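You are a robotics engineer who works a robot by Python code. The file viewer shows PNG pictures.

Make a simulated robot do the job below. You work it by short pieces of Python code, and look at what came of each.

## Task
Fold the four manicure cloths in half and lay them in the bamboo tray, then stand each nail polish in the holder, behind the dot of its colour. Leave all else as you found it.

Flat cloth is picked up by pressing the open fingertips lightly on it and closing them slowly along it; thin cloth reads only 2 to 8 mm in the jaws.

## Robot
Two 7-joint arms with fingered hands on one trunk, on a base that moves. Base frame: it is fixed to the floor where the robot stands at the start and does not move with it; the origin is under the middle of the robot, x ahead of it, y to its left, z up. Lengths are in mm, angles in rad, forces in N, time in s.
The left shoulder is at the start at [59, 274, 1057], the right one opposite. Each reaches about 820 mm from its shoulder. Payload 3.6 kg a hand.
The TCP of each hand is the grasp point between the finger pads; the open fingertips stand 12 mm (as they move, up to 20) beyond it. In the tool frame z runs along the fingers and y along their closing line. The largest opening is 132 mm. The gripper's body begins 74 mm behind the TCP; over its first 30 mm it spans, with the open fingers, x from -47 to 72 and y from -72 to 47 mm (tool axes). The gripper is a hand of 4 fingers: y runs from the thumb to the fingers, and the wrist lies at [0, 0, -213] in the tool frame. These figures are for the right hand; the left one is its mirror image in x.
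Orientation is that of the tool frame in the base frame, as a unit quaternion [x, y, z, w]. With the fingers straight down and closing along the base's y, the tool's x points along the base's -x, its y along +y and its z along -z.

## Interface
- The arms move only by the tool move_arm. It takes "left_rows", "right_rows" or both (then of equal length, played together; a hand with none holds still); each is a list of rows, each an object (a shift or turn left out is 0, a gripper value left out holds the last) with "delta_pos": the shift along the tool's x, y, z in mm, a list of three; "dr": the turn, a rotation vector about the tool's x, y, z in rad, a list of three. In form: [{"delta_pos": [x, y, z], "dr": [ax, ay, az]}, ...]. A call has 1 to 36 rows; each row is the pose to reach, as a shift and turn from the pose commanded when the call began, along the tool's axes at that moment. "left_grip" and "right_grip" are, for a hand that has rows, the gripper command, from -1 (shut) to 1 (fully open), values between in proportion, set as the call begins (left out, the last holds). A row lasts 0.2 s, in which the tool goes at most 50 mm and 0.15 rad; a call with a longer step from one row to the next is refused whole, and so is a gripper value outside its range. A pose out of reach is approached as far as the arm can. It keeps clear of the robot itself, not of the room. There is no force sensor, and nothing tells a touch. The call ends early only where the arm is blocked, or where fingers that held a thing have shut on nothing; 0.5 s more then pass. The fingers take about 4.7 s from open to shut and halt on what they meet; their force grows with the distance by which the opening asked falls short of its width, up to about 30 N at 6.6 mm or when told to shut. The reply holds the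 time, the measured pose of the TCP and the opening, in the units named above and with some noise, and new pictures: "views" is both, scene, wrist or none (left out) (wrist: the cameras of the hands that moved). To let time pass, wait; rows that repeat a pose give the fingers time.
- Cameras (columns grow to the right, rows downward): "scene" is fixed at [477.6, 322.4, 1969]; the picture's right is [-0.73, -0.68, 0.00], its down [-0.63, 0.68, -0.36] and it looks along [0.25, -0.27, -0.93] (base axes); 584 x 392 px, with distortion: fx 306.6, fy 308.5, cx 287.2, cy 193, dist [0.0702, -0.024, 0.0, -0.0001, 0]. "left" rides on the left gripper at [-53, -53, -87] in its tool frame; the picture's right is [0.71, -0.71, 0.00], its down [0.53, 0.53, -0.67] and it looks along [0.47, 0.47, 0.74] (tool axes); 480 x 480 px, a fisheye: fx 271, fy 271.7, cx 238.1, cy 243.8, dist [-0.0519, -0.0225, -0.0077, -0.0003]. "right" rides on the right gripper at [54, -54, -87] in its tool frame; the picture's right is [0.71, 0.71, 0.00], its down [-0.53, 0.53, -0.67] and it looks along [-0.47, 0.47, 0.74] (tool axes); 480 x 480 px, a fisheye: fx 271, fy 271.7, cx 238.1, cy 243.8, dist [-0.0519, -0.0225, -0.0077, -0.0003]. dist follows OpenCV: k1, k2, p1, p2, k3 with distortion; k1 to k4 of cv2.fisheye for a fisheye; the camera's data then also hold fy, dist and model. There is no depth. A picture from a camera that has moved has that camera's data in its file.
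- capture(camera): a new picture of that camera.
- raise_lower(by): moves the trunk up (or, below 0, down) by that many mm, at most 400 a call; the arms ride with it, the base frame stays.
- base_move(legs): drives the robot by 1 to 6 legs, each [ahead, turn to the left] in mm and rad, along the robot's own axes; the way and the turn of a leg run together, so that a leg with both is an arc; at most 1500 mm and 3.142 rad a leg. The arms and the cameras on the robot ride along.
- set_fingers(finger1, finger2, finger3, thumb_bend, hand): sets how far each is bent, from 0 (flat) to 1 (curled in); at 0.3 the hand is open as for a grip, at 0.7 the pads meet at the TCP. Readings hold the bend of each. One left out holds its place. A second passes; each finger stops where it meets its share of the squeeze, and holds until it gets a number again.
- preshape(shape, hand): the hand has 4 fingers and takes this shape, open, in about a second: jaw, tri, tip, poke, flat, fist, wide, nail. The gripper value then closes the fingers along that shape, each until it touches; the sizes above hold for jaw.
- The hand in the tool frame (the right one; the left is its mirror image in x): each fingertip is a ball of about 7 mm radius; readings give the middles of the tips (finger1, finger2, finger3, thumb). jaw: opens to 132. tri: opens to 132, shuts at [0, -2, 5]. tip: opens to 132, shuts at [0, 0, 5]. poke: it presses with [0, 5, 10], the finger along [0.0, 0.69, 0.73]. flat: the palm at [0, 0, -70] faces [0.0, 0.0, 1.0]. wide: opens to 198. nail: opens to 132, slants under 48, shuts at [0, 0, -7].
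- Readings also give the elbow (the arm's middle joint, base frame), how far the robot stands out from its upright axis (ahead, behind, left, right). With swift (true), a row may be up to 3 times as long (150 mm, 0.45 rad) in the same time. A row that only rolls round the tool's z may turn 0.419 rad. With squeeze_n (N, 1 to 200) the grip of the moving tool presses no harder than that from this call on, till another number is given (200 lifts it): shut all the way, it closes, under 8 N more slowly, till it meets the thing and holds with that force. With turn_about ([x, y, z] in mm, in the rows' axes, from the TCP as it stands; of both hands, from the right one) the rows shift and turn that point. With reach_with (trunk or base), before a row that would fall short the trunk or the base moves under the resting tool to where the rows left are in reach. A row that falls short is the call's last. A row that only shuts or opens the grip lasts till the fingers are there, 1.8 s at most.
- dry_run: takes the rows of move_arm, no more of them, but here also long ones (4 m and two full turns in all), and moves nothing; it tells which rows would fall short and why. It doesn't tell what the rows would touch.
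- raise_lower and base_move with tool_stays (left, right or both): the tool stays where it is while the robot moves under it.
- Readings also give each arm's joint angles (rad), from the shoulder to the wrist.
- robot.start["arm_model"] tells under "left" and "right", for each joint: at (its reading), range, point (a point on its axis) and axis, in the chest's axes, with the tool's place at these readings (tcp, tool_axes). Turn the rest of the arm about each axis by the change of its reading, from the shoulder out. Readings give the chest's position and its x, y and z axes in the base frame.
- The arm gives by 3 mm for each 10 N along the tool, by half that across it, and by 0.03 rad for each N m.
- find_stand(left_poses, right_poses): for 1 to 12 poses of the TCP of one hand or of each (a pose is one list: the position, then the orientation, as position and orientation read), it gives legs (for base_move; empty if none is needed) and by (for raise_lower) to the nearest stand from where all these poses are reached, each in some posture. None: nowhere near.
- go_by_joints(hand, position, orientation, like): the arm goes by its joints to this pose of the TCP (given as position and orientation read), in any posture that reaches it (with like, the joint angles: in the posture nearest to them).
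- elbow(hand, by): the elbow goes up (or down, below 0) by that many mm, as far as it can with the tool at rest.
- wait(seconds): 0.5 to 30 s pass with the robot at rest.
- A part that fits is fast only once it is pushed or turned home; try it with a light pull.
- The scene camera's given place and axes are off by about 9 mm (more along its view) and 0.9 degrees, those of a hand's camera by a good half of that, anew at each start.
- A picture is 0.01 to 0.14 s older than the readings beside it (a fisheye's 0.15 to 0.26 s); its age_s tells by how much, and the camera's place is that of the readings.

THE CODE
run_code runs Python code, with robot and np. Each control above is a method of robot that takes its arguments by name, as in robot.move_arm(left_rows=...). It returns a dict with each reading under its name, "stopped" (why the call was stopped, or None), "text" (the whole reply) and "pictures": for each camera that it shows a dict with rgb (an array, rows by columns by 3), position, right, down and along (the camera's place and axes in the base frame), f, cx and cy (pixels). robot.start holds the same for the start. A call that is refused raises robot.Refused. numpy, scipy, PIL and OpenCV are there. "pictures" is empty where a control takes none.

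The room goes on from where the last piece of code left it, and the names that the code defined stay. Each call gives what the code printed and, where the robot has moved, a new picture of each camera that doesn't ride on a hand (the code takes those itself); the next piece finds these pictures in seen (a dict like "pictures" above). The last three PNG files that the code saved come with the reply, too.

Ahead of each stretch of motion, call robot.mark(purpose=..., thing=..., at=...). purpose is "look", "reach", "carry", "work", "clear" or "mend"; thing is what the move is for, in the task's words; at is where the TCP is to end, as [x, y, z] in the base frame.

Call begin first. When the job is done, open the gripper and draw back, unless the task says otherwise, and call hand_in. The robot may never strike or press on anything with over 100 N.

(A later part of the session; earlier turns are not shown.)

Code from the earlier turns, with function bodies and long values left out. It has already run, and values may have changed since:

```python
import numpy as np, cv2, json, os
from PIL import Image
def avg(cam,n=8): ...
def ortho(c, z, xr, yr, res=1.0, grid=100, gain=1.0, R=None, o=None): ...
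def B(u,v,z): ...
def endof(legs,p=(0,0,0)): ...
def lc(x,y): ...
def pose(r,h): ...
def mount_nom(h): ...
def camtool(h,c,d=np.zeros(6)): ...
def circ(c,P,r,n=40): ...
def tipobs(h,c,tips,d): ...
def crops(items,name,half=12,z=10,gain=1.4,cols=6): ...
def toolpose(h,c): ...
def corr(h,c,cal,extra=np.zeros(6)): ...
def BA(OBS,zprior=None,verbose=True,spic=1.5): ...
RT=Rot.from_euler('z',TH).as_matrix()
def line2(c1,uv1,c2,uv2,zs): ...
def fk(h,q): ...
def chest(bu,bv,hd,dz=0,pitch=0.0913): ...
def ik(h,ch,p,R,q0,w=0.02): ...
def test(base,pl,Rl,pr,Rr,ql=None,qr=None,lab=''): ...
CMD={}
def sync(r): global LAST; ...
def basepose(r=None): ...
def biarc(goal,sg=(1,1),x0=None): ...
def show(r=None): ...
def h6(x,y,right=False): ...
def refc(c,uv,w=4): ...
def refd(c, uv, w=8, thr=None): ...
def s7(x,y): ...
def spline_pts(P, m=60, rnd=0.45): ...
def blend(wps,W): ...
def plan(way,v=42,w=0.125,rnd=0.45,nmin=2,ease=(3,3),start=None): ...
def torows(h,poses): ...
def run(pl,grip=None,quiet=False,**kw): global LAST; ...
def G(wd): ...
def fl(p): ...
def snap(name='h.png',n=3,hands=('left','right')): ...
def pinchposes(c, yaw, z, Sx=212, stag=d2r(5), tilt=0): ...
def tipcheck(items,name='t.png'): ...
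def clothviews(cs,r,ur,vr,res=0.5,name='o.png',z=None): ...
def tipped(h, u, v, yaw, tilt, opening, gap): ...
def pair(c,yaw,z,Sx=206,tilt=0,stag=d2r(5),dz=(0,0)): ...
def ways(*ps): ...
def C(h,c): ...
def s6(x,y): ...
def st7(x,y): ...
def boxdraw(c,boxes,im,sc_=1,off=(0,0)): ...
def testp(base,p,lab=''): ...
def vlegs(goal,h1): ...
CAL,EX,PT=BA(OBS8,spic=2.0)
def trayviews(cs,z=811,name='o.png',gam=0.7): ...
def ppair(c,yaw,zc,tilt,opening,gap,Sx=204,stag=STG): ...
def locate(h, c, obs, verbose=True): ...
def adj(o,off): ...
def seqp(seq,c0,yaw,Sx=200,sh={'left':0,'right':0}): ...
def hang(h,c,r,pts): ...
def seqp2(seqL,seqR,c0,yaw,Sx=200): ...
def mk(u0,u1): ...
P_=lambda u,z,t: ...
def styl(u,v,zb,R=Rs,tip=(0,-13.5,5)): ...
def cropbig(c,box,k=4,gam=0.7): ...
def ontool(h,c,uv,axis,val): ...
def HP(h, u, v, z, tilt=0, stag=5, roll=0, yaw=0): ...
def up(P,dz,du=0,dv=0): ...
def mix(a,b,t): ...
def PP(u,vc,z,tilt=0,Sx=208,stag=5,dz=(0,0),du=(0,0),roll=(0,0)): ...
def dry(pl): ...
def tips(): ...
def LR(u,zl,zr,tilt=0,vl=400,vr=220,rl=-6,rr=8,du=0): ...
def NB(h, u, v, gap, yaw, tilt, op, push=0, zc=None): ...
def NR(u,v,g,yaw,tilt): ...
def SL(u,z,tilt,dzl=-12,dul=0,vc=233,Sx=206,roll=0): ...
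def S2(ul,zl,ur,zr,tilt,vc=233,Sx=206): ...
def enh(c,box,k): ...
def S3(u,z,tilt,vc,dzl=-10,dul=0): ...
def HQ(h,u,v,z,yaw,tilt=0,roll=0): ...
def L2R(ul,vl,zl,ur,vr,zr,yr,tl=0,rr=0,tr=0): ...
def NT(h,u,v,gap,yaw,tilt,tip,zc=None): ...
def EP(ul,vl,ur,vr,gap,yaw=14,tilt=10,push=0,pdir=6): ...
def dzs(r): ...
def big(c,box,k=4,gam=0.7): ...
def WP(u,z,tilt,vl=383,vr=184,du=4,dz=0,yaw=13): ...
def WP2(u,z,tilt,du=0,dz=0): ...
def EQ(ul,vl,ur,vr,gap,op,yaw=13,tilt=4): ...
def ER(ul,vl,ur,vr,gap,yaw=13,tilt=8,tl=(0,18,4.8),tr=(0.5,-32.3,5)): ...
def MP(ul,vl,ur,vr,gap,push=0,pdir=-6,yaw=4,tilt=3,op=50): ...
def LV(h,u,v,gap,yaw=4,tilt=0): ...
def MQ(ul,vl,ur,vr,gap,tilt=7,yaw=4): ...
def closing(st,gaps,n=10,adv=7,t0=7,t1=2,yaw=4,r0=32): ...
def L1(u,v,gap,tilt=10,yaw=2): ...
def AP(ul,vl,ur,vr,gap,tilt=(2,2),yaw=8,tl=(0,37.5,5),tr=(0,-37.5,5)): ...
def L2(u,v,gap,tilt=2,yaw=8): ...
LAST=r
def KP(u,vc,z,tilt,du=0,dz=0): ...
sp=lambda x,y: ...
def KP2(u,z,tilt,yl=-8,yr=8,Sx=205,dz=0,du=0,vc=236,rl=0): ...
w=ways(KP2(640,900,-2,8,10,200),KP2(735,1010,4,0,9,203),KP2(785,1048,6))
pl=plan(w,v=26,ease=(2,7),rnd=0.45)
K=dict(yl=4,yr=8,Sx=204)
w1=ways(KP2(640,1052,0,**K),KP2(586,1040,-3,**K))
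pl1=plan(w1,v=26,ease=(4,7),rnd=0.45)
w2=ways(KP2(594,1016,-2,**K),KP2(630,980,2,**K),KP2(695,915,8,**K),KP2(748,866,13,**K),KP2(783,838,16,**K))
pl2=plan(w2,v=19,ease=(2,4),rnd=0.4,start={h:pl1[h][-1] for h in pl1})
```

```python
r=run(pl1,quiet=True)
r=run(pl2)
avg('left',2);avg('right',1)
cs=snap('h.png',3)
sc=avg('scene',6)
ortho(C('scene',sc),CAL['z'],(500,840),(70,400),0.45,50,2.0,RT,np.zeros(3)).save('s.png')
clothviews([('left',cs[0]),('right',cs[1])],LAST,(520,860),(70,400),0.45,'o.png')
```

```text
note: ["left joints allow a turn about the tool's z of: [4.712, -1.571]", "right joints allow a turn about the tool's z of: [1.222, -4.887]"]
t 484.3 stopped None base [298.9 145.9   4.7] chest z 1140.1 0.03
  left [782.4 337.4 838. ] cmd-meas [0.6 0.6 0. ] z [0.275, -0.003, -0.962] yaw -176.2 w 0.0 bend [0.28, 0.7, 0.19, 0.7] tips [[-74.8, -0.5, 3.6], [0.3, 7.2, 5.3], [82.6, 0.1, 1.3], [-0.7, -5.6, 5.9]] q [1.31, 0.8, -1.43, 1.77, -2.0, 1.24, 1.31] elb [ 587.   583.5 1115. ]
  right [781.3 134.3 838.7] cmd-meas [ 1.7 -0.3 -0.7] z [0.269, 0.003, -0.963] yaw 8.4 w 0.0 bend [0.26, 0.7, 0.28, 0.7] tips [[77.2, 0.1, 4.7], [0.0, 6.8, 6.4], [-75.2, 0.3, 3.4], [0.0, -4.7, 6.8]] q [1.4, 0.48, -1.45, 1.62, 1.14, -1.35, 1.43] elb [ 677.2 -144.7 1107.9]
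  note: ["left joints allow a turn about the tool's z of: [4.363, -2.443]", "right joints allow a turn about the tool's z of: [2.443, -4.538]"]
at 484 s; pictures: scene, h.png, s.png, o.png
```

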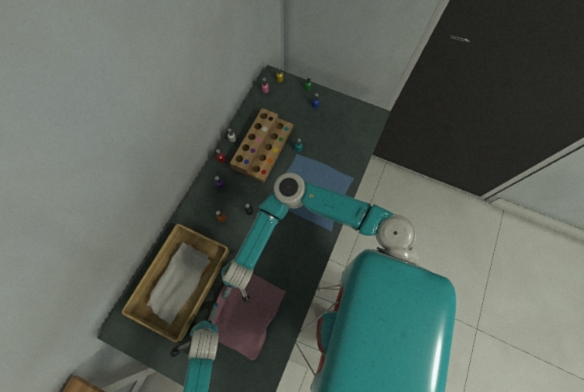

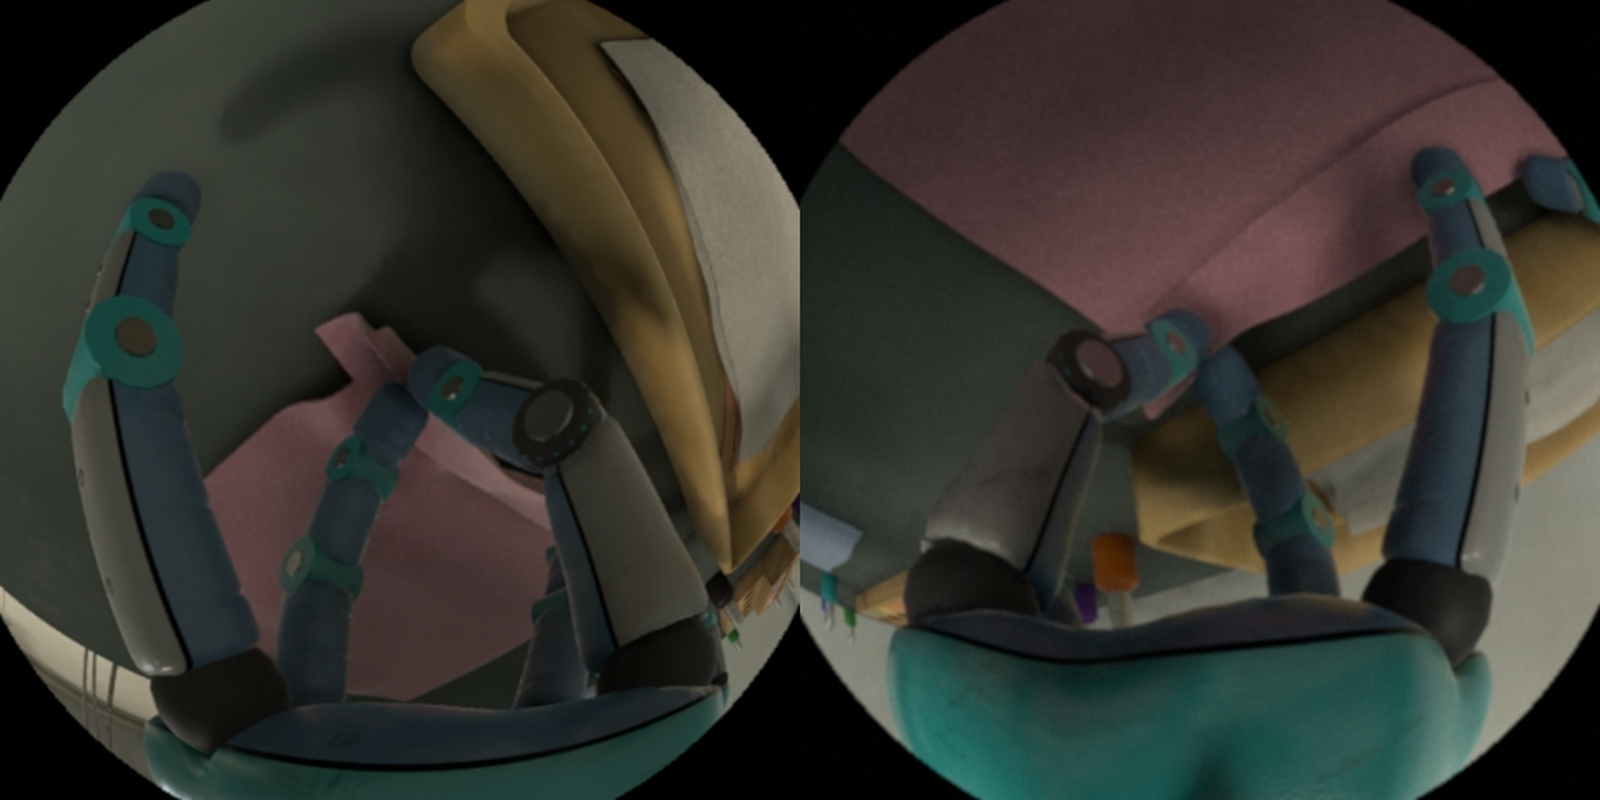

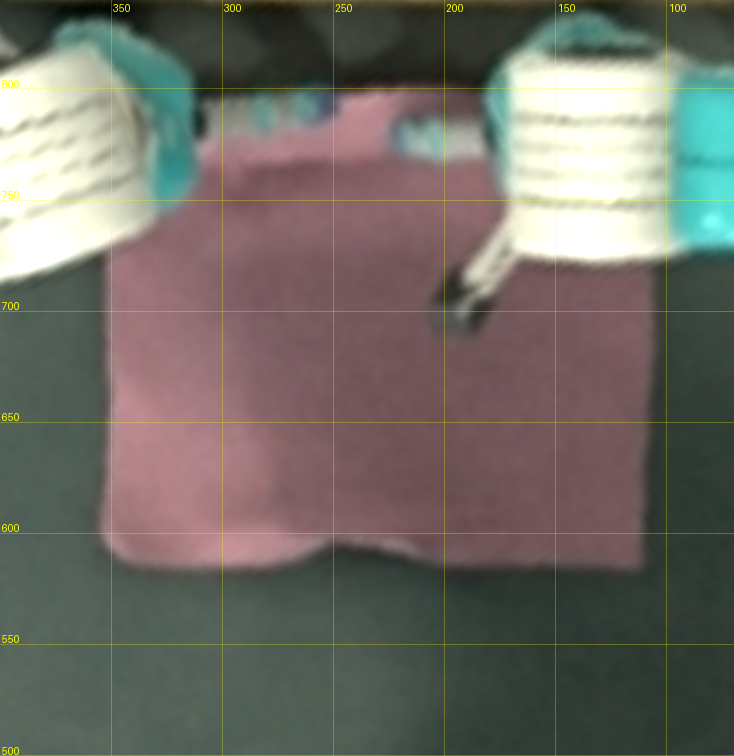

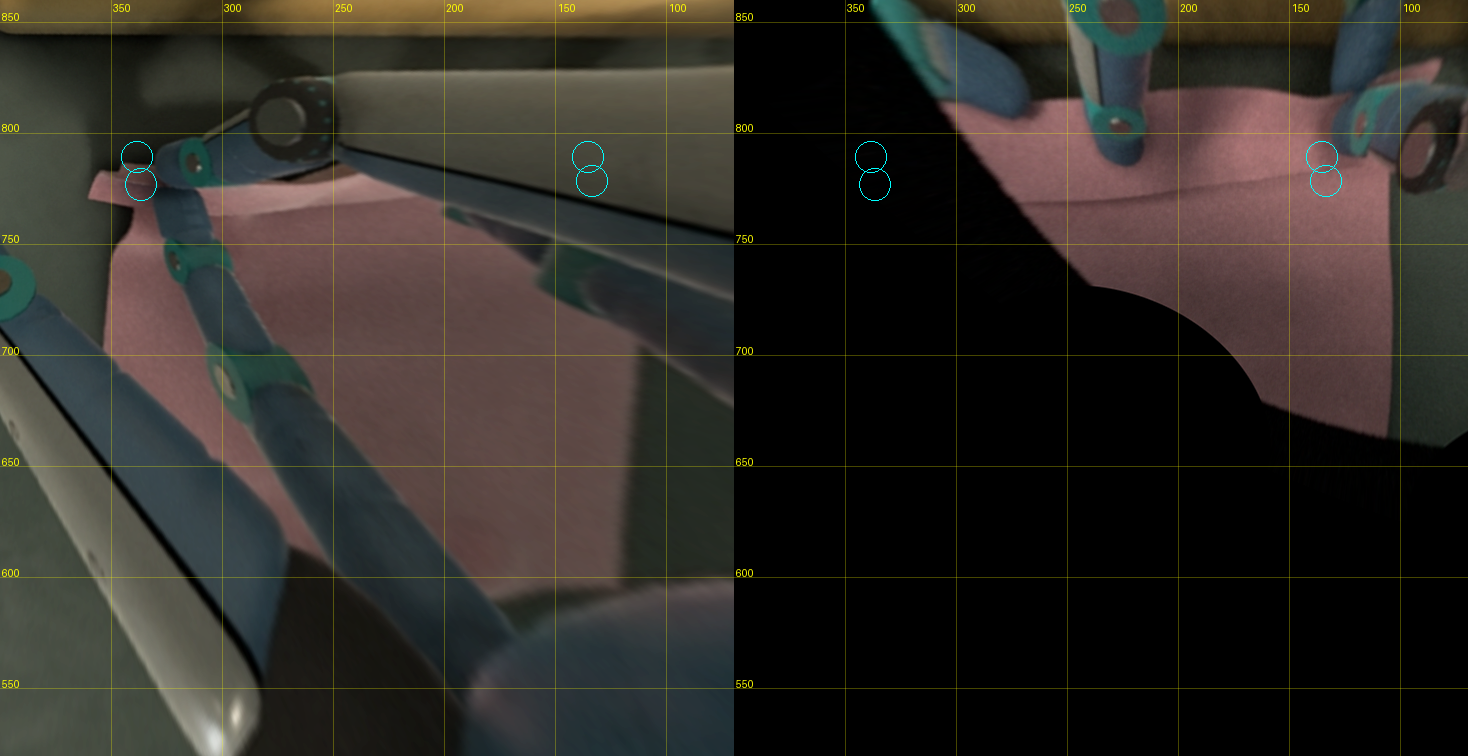

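```python
pl=plan(ways(KP2(792,838,17,**K)),v=2,w=0.02,ease=(0,0))
r=run(pl,grip=G(22),quiet=True);print(r['left_gripper_width'],r['right_gripper_width'])
w=ways(KP2(794,872,16,**K),{'left':HQ('left',700,331,872,5,3),'right':HQ('right',712,128,872,9,3)})
pl=plan(w,v=20,ease=(2,3))
robot.mark(purpose='reach',thing='pink manicure cloth',at=B(730,128,815).tolist())
r=run(pl,grip=G(80),squeeze_n=200)
avg('left',2);avg('right',1)
cs=snap('h.png',3)
sc=avg('scene',6)
ortho(C('scene',sc),CAL['z'],(500,840),(70,400),0.45,50,2.0,RT,np.zeros(3)).save('s.png')
clothviews([('left',cs[0]),('right',cs[1])],LAST,(520,860),(70,400),0.45,'o.png')
```

```text
note: ["left joints allow a turn about the tool's z of: [4.363, -2.443]", "right joints allow a turn about the tool's z of: [2.443, -4.538]"]
21.8 23.7
t 487.9 stopped None base [298.9 145.9   4.7] chest z 1140.7 0.0298
  left [699.3 330.8 872.3] cmd-meas [ 0.7  0.2 -0.3] z [0.05, -0.001, -0.999] yaw -175.3 w 80.0 bend [0.05, 0.46, 0.11, 0.47] tips [[-95.6, -0.1, -9.7], [0.1, 46.4, 4.7], [90.4, -0.1, -3.9], [-0.2, -45.6, 6.2]] q [1.34, 0.86, -1.37, 1.96, -1.74, 1.4, 1.38] elb [ 581.4  595.6 1134. ]
  right [710.4 128.4 872.8] cmd-meas [ 1.6 -0.4 -0.8] z [0.046, 0.002, -0.999] yaw 9.0 w 79.0 bend [0.06, 0.46, 0.06, 0.46] tips [[96.2, 0.0, -9.5], [0.2, 45.3, 5.0], [-95.4, 0.3, -8.3], [0.6, -47.9, 4.8]] q [1.42, 0.53, -1.36, 1.76, 1.4, -1.47, 1.44] elb [ 678.2 -158.8 1121. ]
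  note: ["left joints allow a turn about the tool's z of: [4.363, -1.571]", "right joints allow a turn about the tool's z of: [1.571, -4.363]"]
at 488 s; pictures: scene, h.png, s.png, o.png
```

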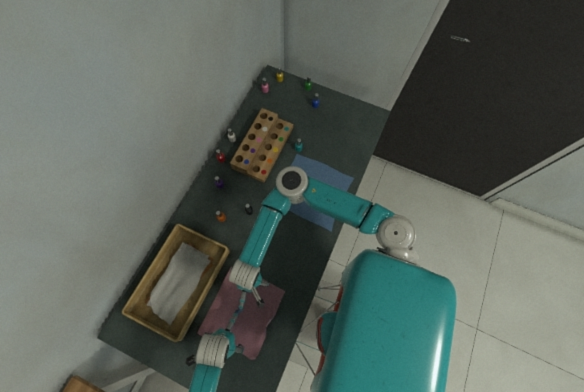

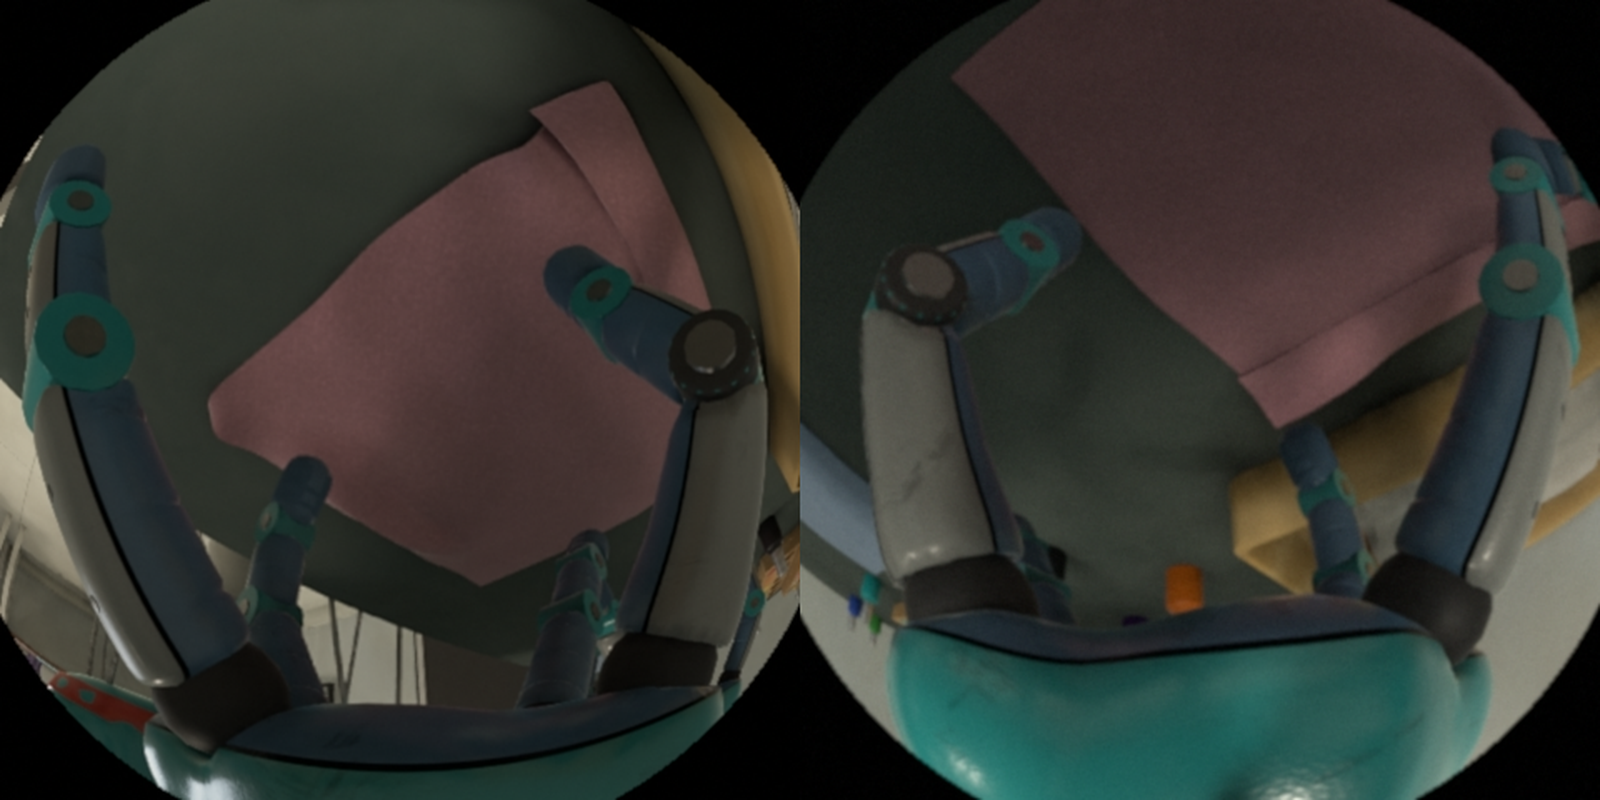

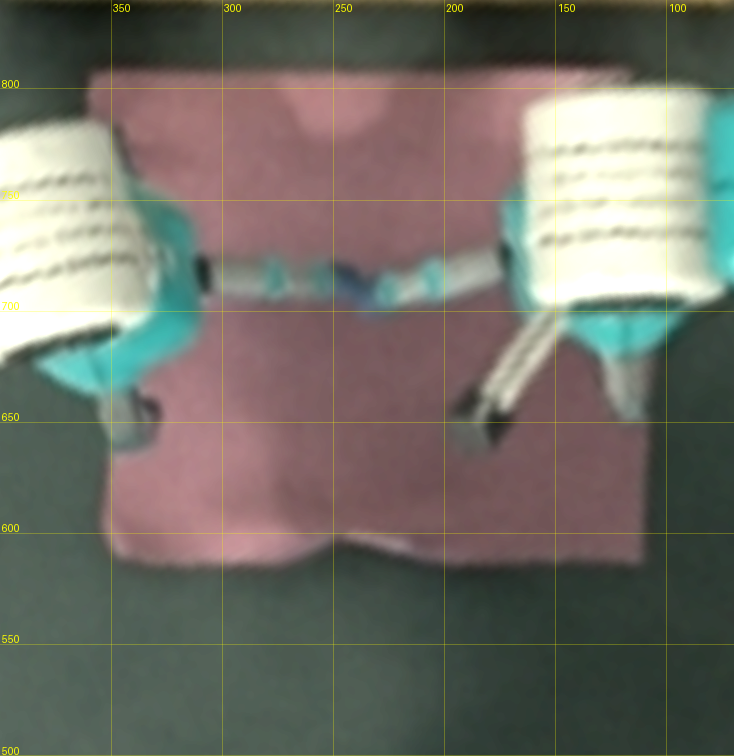

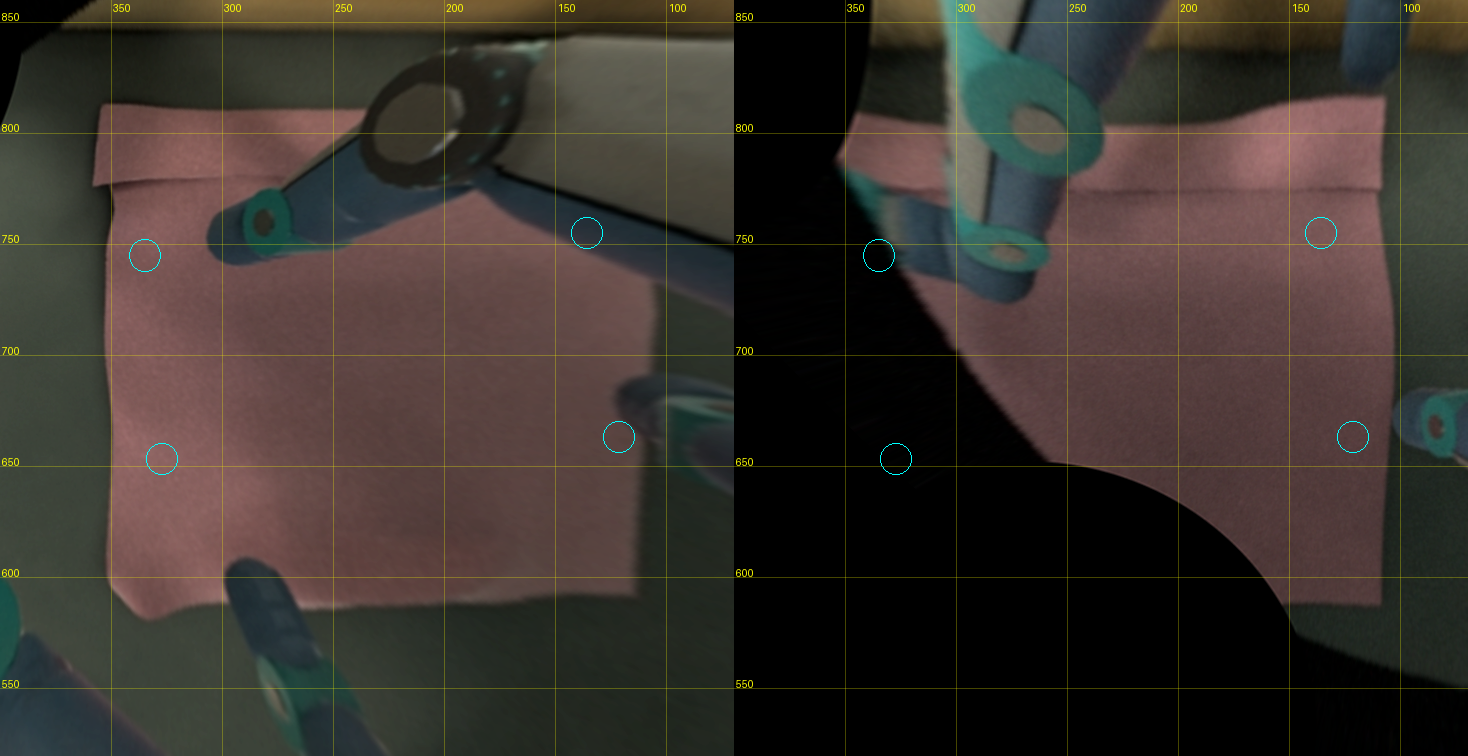

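```python
def AN(ul,vl,ur,vr,gap,tilt=(0.4,0.3),yaw=(-1,-1)):
    # poses from the anchor tips (finger2): left anchor is near, right anchor is far
    return {'left':NT('left',ul,vl,gap[0],yaw[0],tilt[0],[0,10,5.3]),'right':NT('right',ur,vr,gap[1],yaw[1],tilt[1],[0,10,5.3])}
w=ways({'left':HQ('left',699,343,862,4,2),'right':HQ('right',711,117,862,8,2)},AN(686,341,736,116,(26,26)),AN(686,329,736,128,(10,10)))
pl=plan(w,v=11,w=0.06,ease=(2,2),rnd=0.3)
if dry(pl):
    r=run(pl,quiet=True)
    robot.set_fingers(hand='left',finger2=0.68,finger3=0.05)
    r=robot.set_fingers(hand='right',finger2=0.68);print(dzs(r))
    r=run(plan(ways(AN(686,329,736,128,(-2.3,-2.6))),v=5,ease=(0,3)));print(dzs(r))
    avg('left',2);avg('right',1)
    cs=snap('h.png',3)
    clothviews([('left',cs[0]),('right',cs[1])],LAST,(560,840),(70,400),0.45,'o.png')
```

```text
dry 7 ok
  note: ["left joints allow a turn about the tool's z of: [4.189, -1.745]", "right joints allow a turn about the tool's z of: [1.745, -4.538]"]
{'left': 0.53, 'right': 1.05}
t 493.3 stopped None base [298.9 145.9   4.7] chest z 1141.1 0.0294
  left [694.8 328.5 815.3] cmd-meas [ 1.2  0.3 -1.2] z [0.011, -0.002, -1.0] yaw -181.2 w 93.1 bend [0.05, 0.68, 0.0, 0.47] tips [[-95.6, -0.1, -9.7], [0.2, 10.2, 5.2], [99.5, -0.4, -12.3], [-0.2, -45.6, 6.2]] q [1.26, 0.79, -1.43, 1.87, -1.81, 1.34, 1.25] elb [ 581.7  587.2 1100.9]
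  right [723.8 128.6 812.1] cmd-meas [ 2.1 -0.4 -2.1] z [0.003, -0.0, -1.0] yaw -0.6 w 92.5 bend [0.06, 0.68, 0.06, 0.46] tips [[96.2, 0.0, -9.5], [-0.5, 10.0, 5.2], [-95.4, 0.3, -8.3], [0.6, -47.9, 4.8]] q [1.32, 0.46, -1.4, 1.6, 1.34, -1.4, 1.5] elb [ 671.4 -150.5 1081.9]
  note: ["left joints allow a turn about the tool's z of: [4.189, -1.745]", "right joints allow a turn about the tool's z of: [1.92, -4.538]"]
{'left': 1.23, 'right': 2.05}
at 493 s; pictures: scene, h.png, o.png
```

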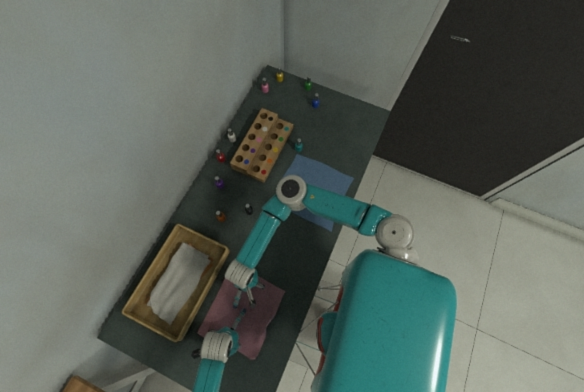

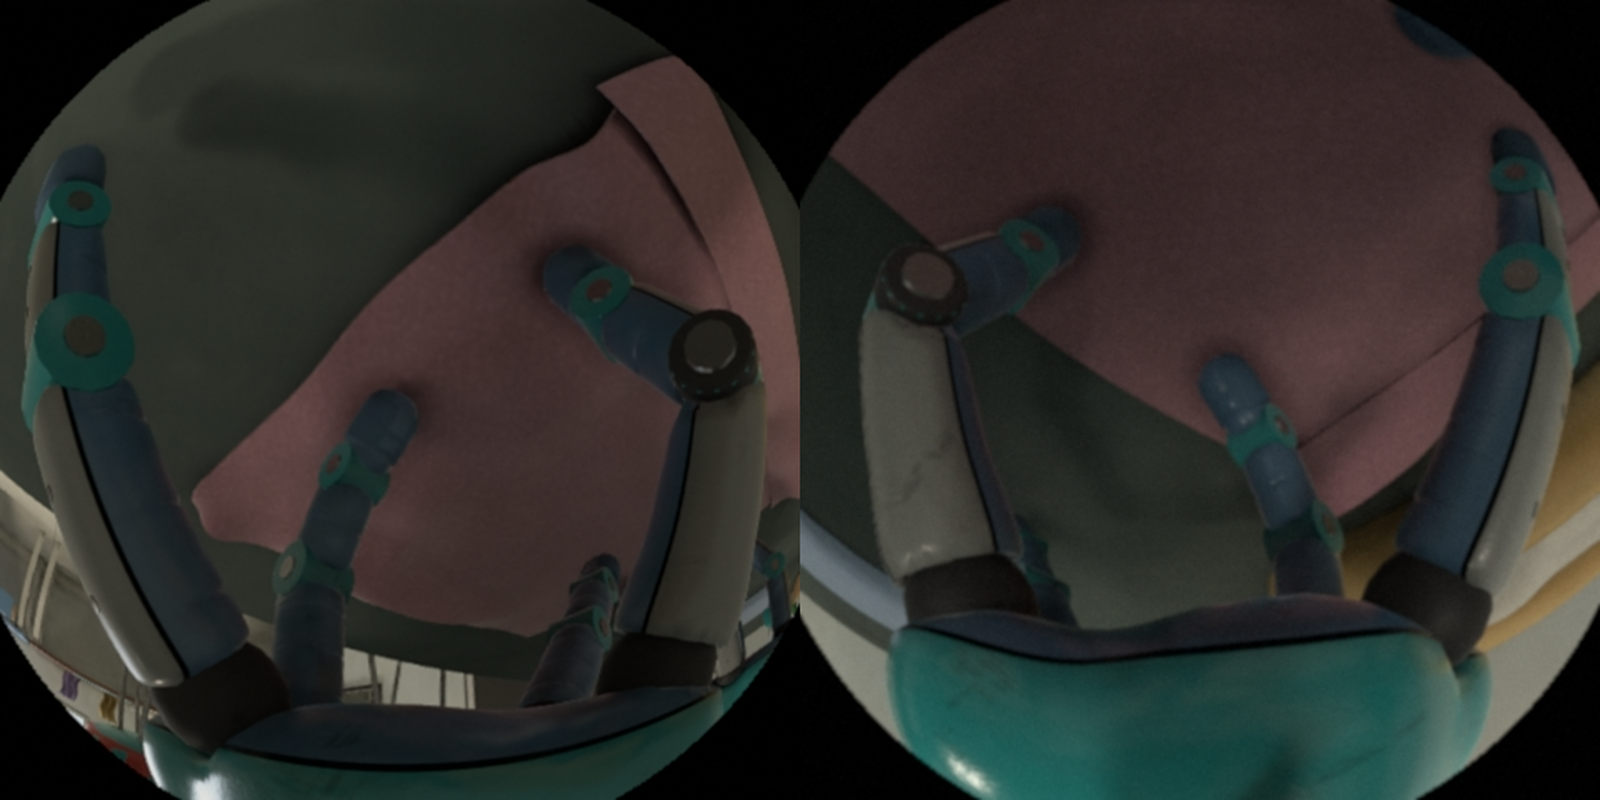

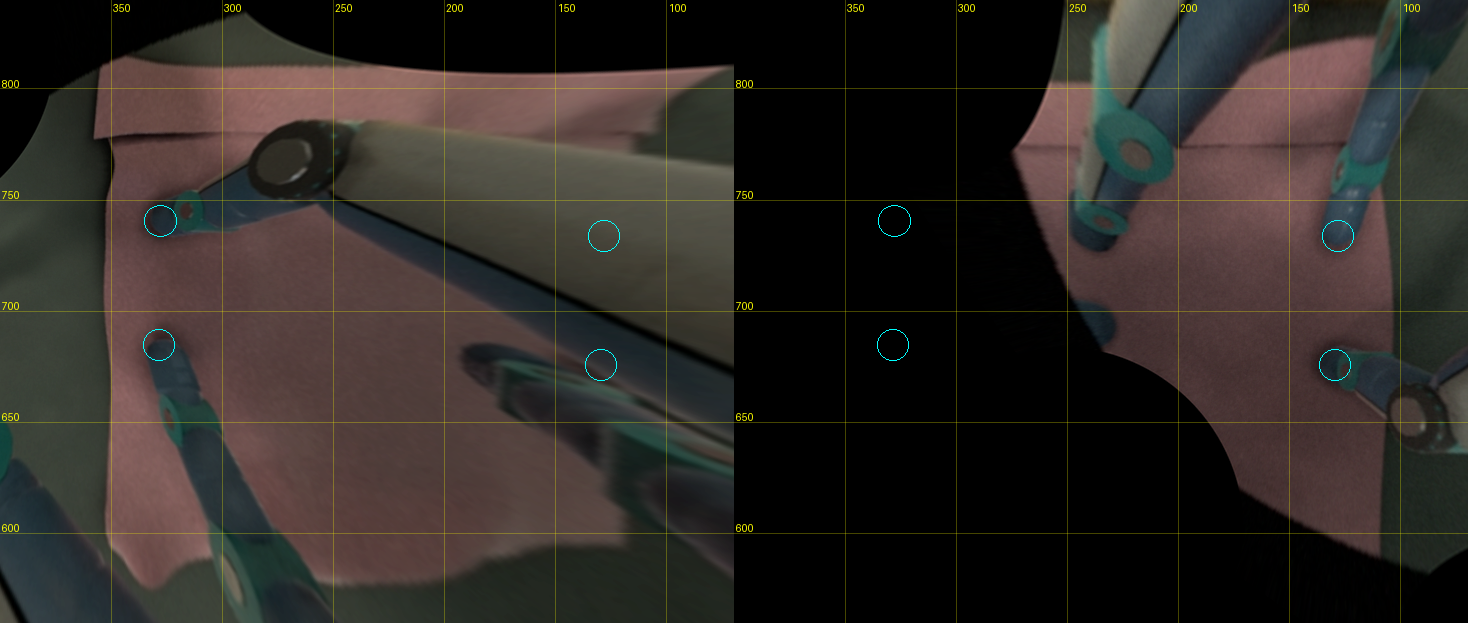

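```python
robot.set_fingers(hand='left',thumb_bend=0.71)
r=robot.set_fingers(hand='right',thumb_bend=0.71)
r=robot.wait(seconds=0.7);LAST=r;show(r)
avg('left',2);avg('right',1)
cl=avg('left',4);cr=avg('right',4)
Image.fromarray(np.hstack([big(cl,(120,120,360,360),3),big(cr,(130,100,370,340),3)])).save('c.png')
clothviews([('left',cl),('right',cr)],LAST,(560,840),(70,400),0.45,'o.png')
sc=avg('scene',6)
ortho(C('scene',sc),CAL['z'],(500,840),(70,400),0.45,50,2.0,RT,np.zeros(3)).save('s.png')
```

```text
t 496.6 stopped None base [298.9 145.9   4.7] chest z 1141.1 0.0293
  left [694.6 328.8 815.1] cmd-meas [ 1.3  0.  -1. ] z [0.003, 0.002, -1.0] yaw -181.2 w 82.6 bend [0.05, 0.69, 0.0, 0.69] tips [[-95.6, -0.1, -9.7], [0.4, 9.1, 5.4], [99.5, -0.4, -12.3], [0.2, -7.3, 3.9]] q [1.26, 0.79, -1.43, 1.87, -1.8, 1.35, 1.25] elb [ 582.3  586.  1101.1]
  right [723.5 128.4 812.8] cmd-meas [ 2.4 -0.2 -2.8] z [0.0, 0.0, -1.0] yaw -0.6 w 82.2 bend [0.06, 0.68, 0.06, 0.7] tips [[96.2, 0.0, -9.5], [-0.5, 10.0, 5.2], [-95.4, 0.3, -8.3], [0.6, -7.0, 5.1]] q [1.32, 0.47, -1.4, 1.61, 1.34, -1.4, 1.5] elb [ 671.4 -150.5 1081.9]
at 497 s; pictures: scene, c.png, o.png, s.png
```

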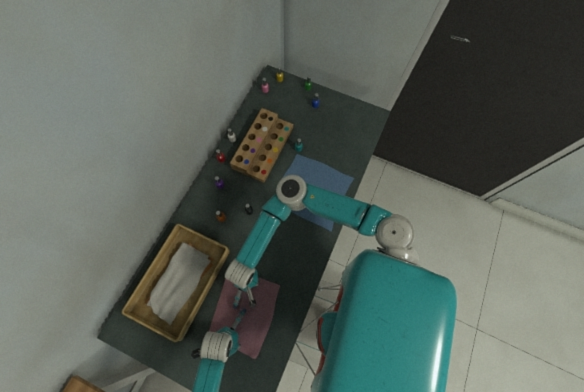

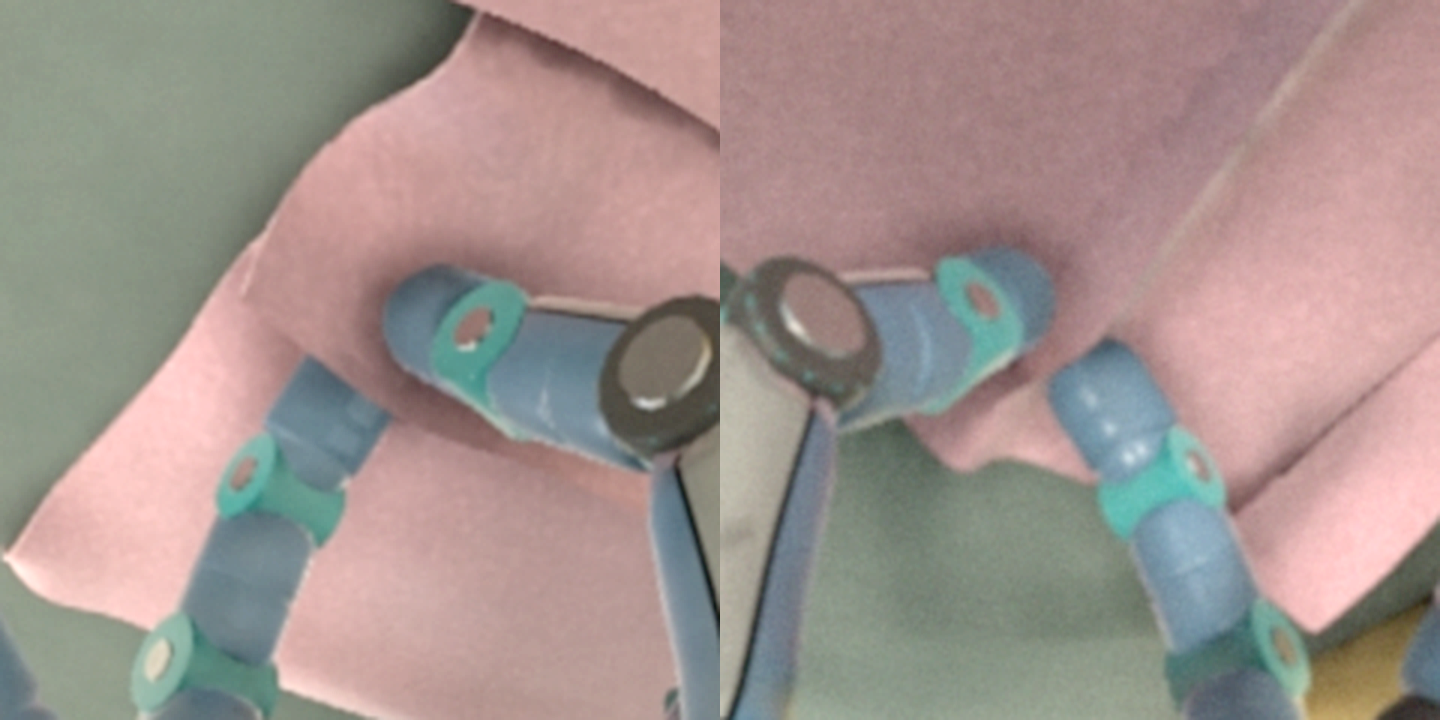

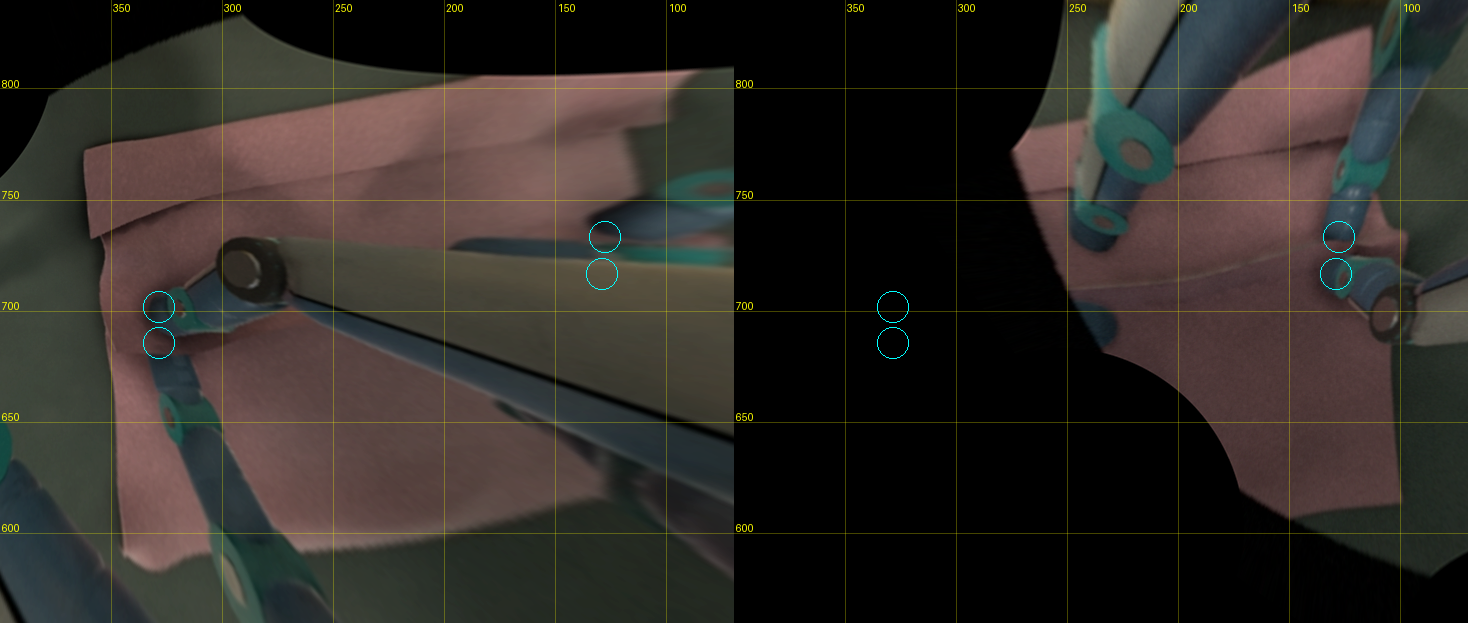

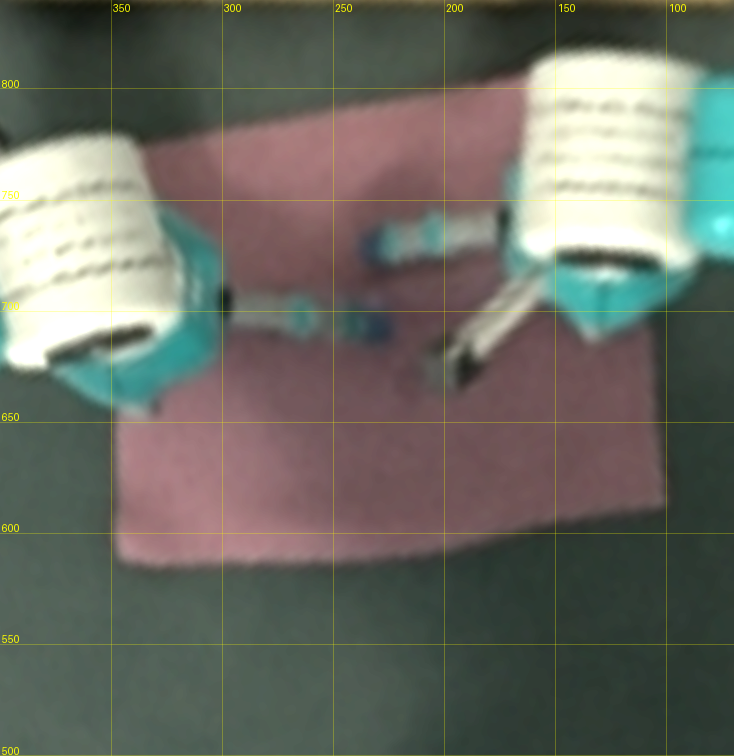

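```python
robot.mark(purpose='work',thing='pink manicure cloth',at=B(760,134,1012).tolist())
pl={h:[(CMD[h][0]+B(0,0,z),CMD[h][1]) for z in (1,3,7,14)] for h in CMD}
w=ways({'left':HQ('left',699,330,885,0,2),'right':HQ('right',722,129,883,0,2)},PP(722,232,975,6,202,3),PP(780,236,1012,10,203,5))
p2=plan(w,v=22,ease=(0,4),start={h:pl[h][-1] for h in pl})
pl={h:pl[h]+p2[h] for h in pl}
if dry(pl):
    r=run(pl,grip=-1,squeeze_n=14)
    avg('left',3);avg('right',1)
    cs=snap('h.png',3)
```

```text
dry 16 ok
t 500.3 stopped None base [298.9 145.9   4.7] chest z 1138.7 0.0304
  left [ 779.9  337.5 1012.7] cmd-meas [ 0.1  0.  -0.7] z [0.172, 0.0, -0.985] yaw -175.1 w 0.0 bend [0.28, 0.67, 0.27, 0.7] tips [[-74.8, -1.0, 4.0], [0.4, 7.6, 9.0], [76.3, -0.1, 3.8], [-0.4, -2.8, 5.8]] q [1.58, 0.88, -1.23, 1.74, -1.57, 1.54, 1.19] elb [ 587.5  581.3 1206. ]
  right [ 779.3  135.2 1013.1] cmd-meas [ 0.7 -0.7 -1.1] z [0.165, 0.003, -0.986] yaw 5.2 w 0.0 bend [0.27, 0.7, 0.27, 0.7] tips [[74.4, -0.2, 3.8], [1.0, 6.6, 4.7], [-75.9, 0.7, 4.4], [0.3, -5.3, 6.4]] q [1.66, 0.57, -1.22, 1.58, 1.53, -1.62, 1.35] elb [ 678.9 -146.6 1200.9]
  note: ["left joints allow a turn about the tool's z of: [4.189, -1.745]", "right joints allow a turn about the tool's z of: [1.571, -4.363]"]
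at 501 s; pictures: scene, h.png
```

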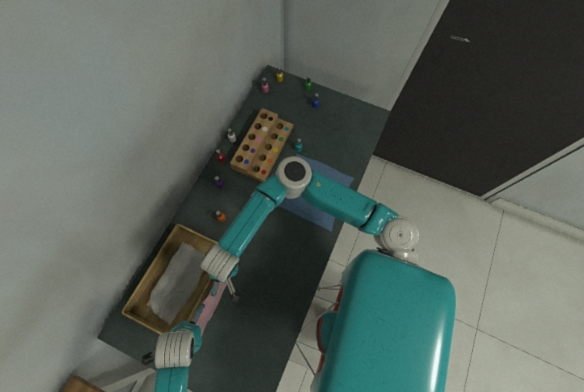

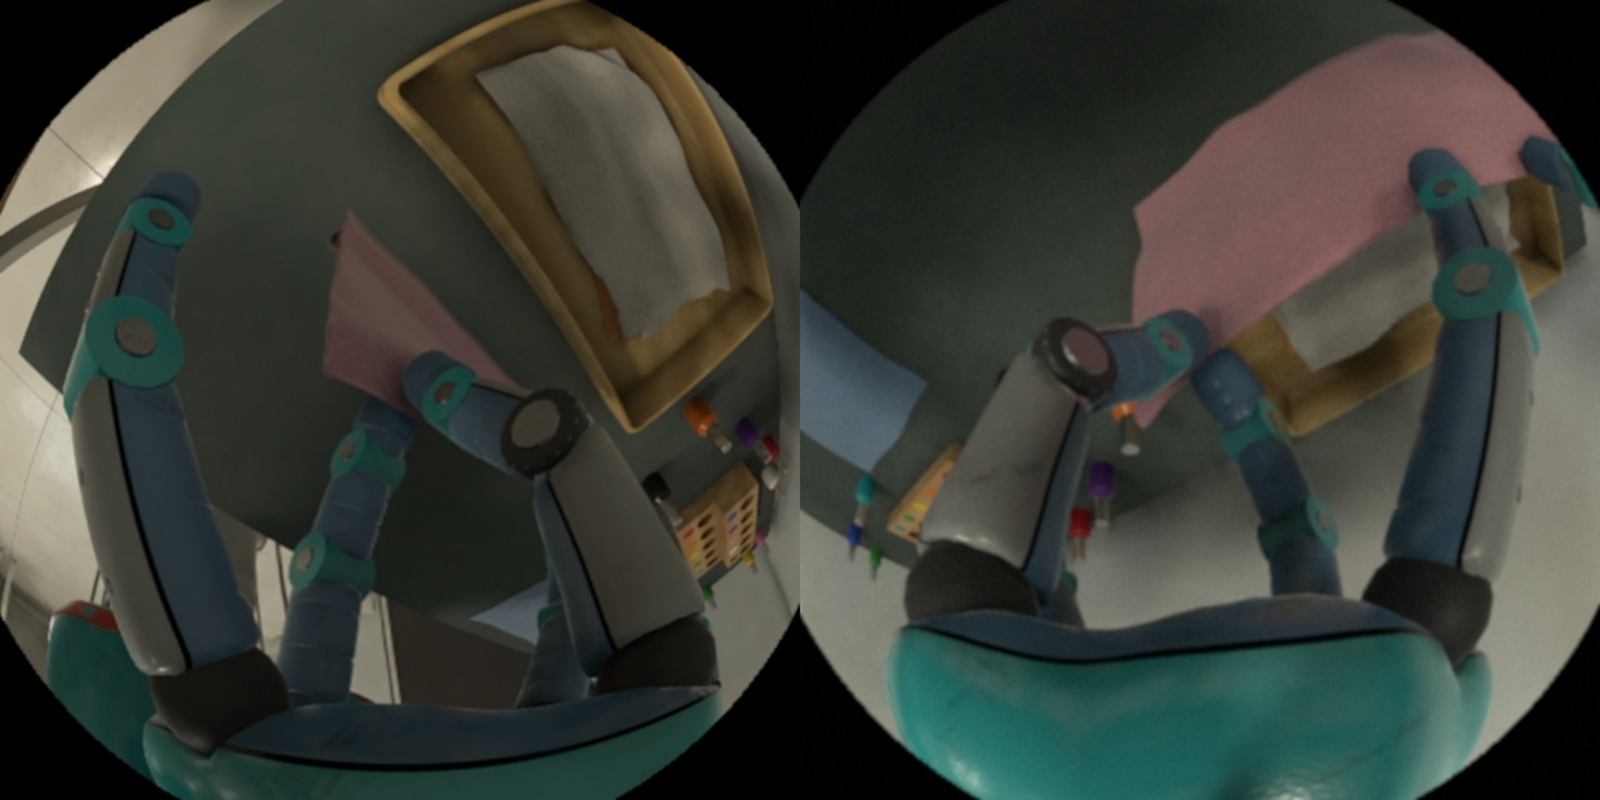

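```python
robot.mark(purpose='carry',thing='pink manicure cloth',at=B(978,135,857).tolist())
w=ways(PP(845,236,1005,13,203,6),PP(866,236,962,14,203,6))
pl=plan(w,v=18,ease=(3,5))
if dry(pl):
    r=run(pl,quiet=True)
    robot.set_fingers(hand='left',finger1=0)
    r=robot.set_fingers(hand='right',finger3=0);LAST=r
    w=ways(PP(868,236,942,15,203,6),PP(902,236,923,19,203,6),PP(946,236,886,24,203,6),PP(976,236,856,27,203,6))
    pl=plan(w,v=13,ease=(2,3),rnd=0.4)
    if dry(pl):
        r=run(pl)
        avg('left',2);avg('right',1)
        cs=snap('h.png',3)
        trayviews([('left',cs[0]),('right',cs[1])],818)
```

```text
dry 10 ok
  note: ["left joints allow a turn about the tool's z of: [4.014, -1.92]", "right joints allow a turn about the tool's z of: [1.92, -4.014]"]
dry 14 ok
t 509.7 stopped None base [298.9 145.9   4.7] chest z 1139.2 0.0305
  left [975.5 336.9 855.7] cmd-meas [0.5 0.6 0.3] z [0.451, -0.0, -0.893] yaw -173.5 w 84.2 bend [0.02, 0.66, 0.27, 0.7] tips [[-98.0, -0.3, -11.1], [0.5, 9.6, 8.6], [76.3, -0.1, 3.8], [0.1, -1.8, 6.2]] q [1.4, 0.42, -1.35, 0.83, -1.92, 1.0, 0.8] elb [ 627.2  469.7 1103. ]
  right [974.5 135.4 855.5] cmd-meas [ 1.5 -0.9  0.5] z [0.449, 0.003, -0.893] yaw 6.9 w 60.8 bend [0.27, 0.7, 0.0, 0.7] tips [[74.4, -0.2, 3.8], [1.0, 6.6, 4.7], [-101.0, 0.1, -14.0], [0.3, -5.3, 6.4]] q [1.46, 0.2, -1.38, 0.69, 1.16, -1.09, 0.87] elb [ 668.4  -57.6 1103.1]
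  note: ["left joints allow a turn about the tool's z of: [3.84, -2.269]", "right joints allow a turn about the tool's z of: [2.269, -3.84]"]
at 510 s; pictures: scene, h.png, o.png
```

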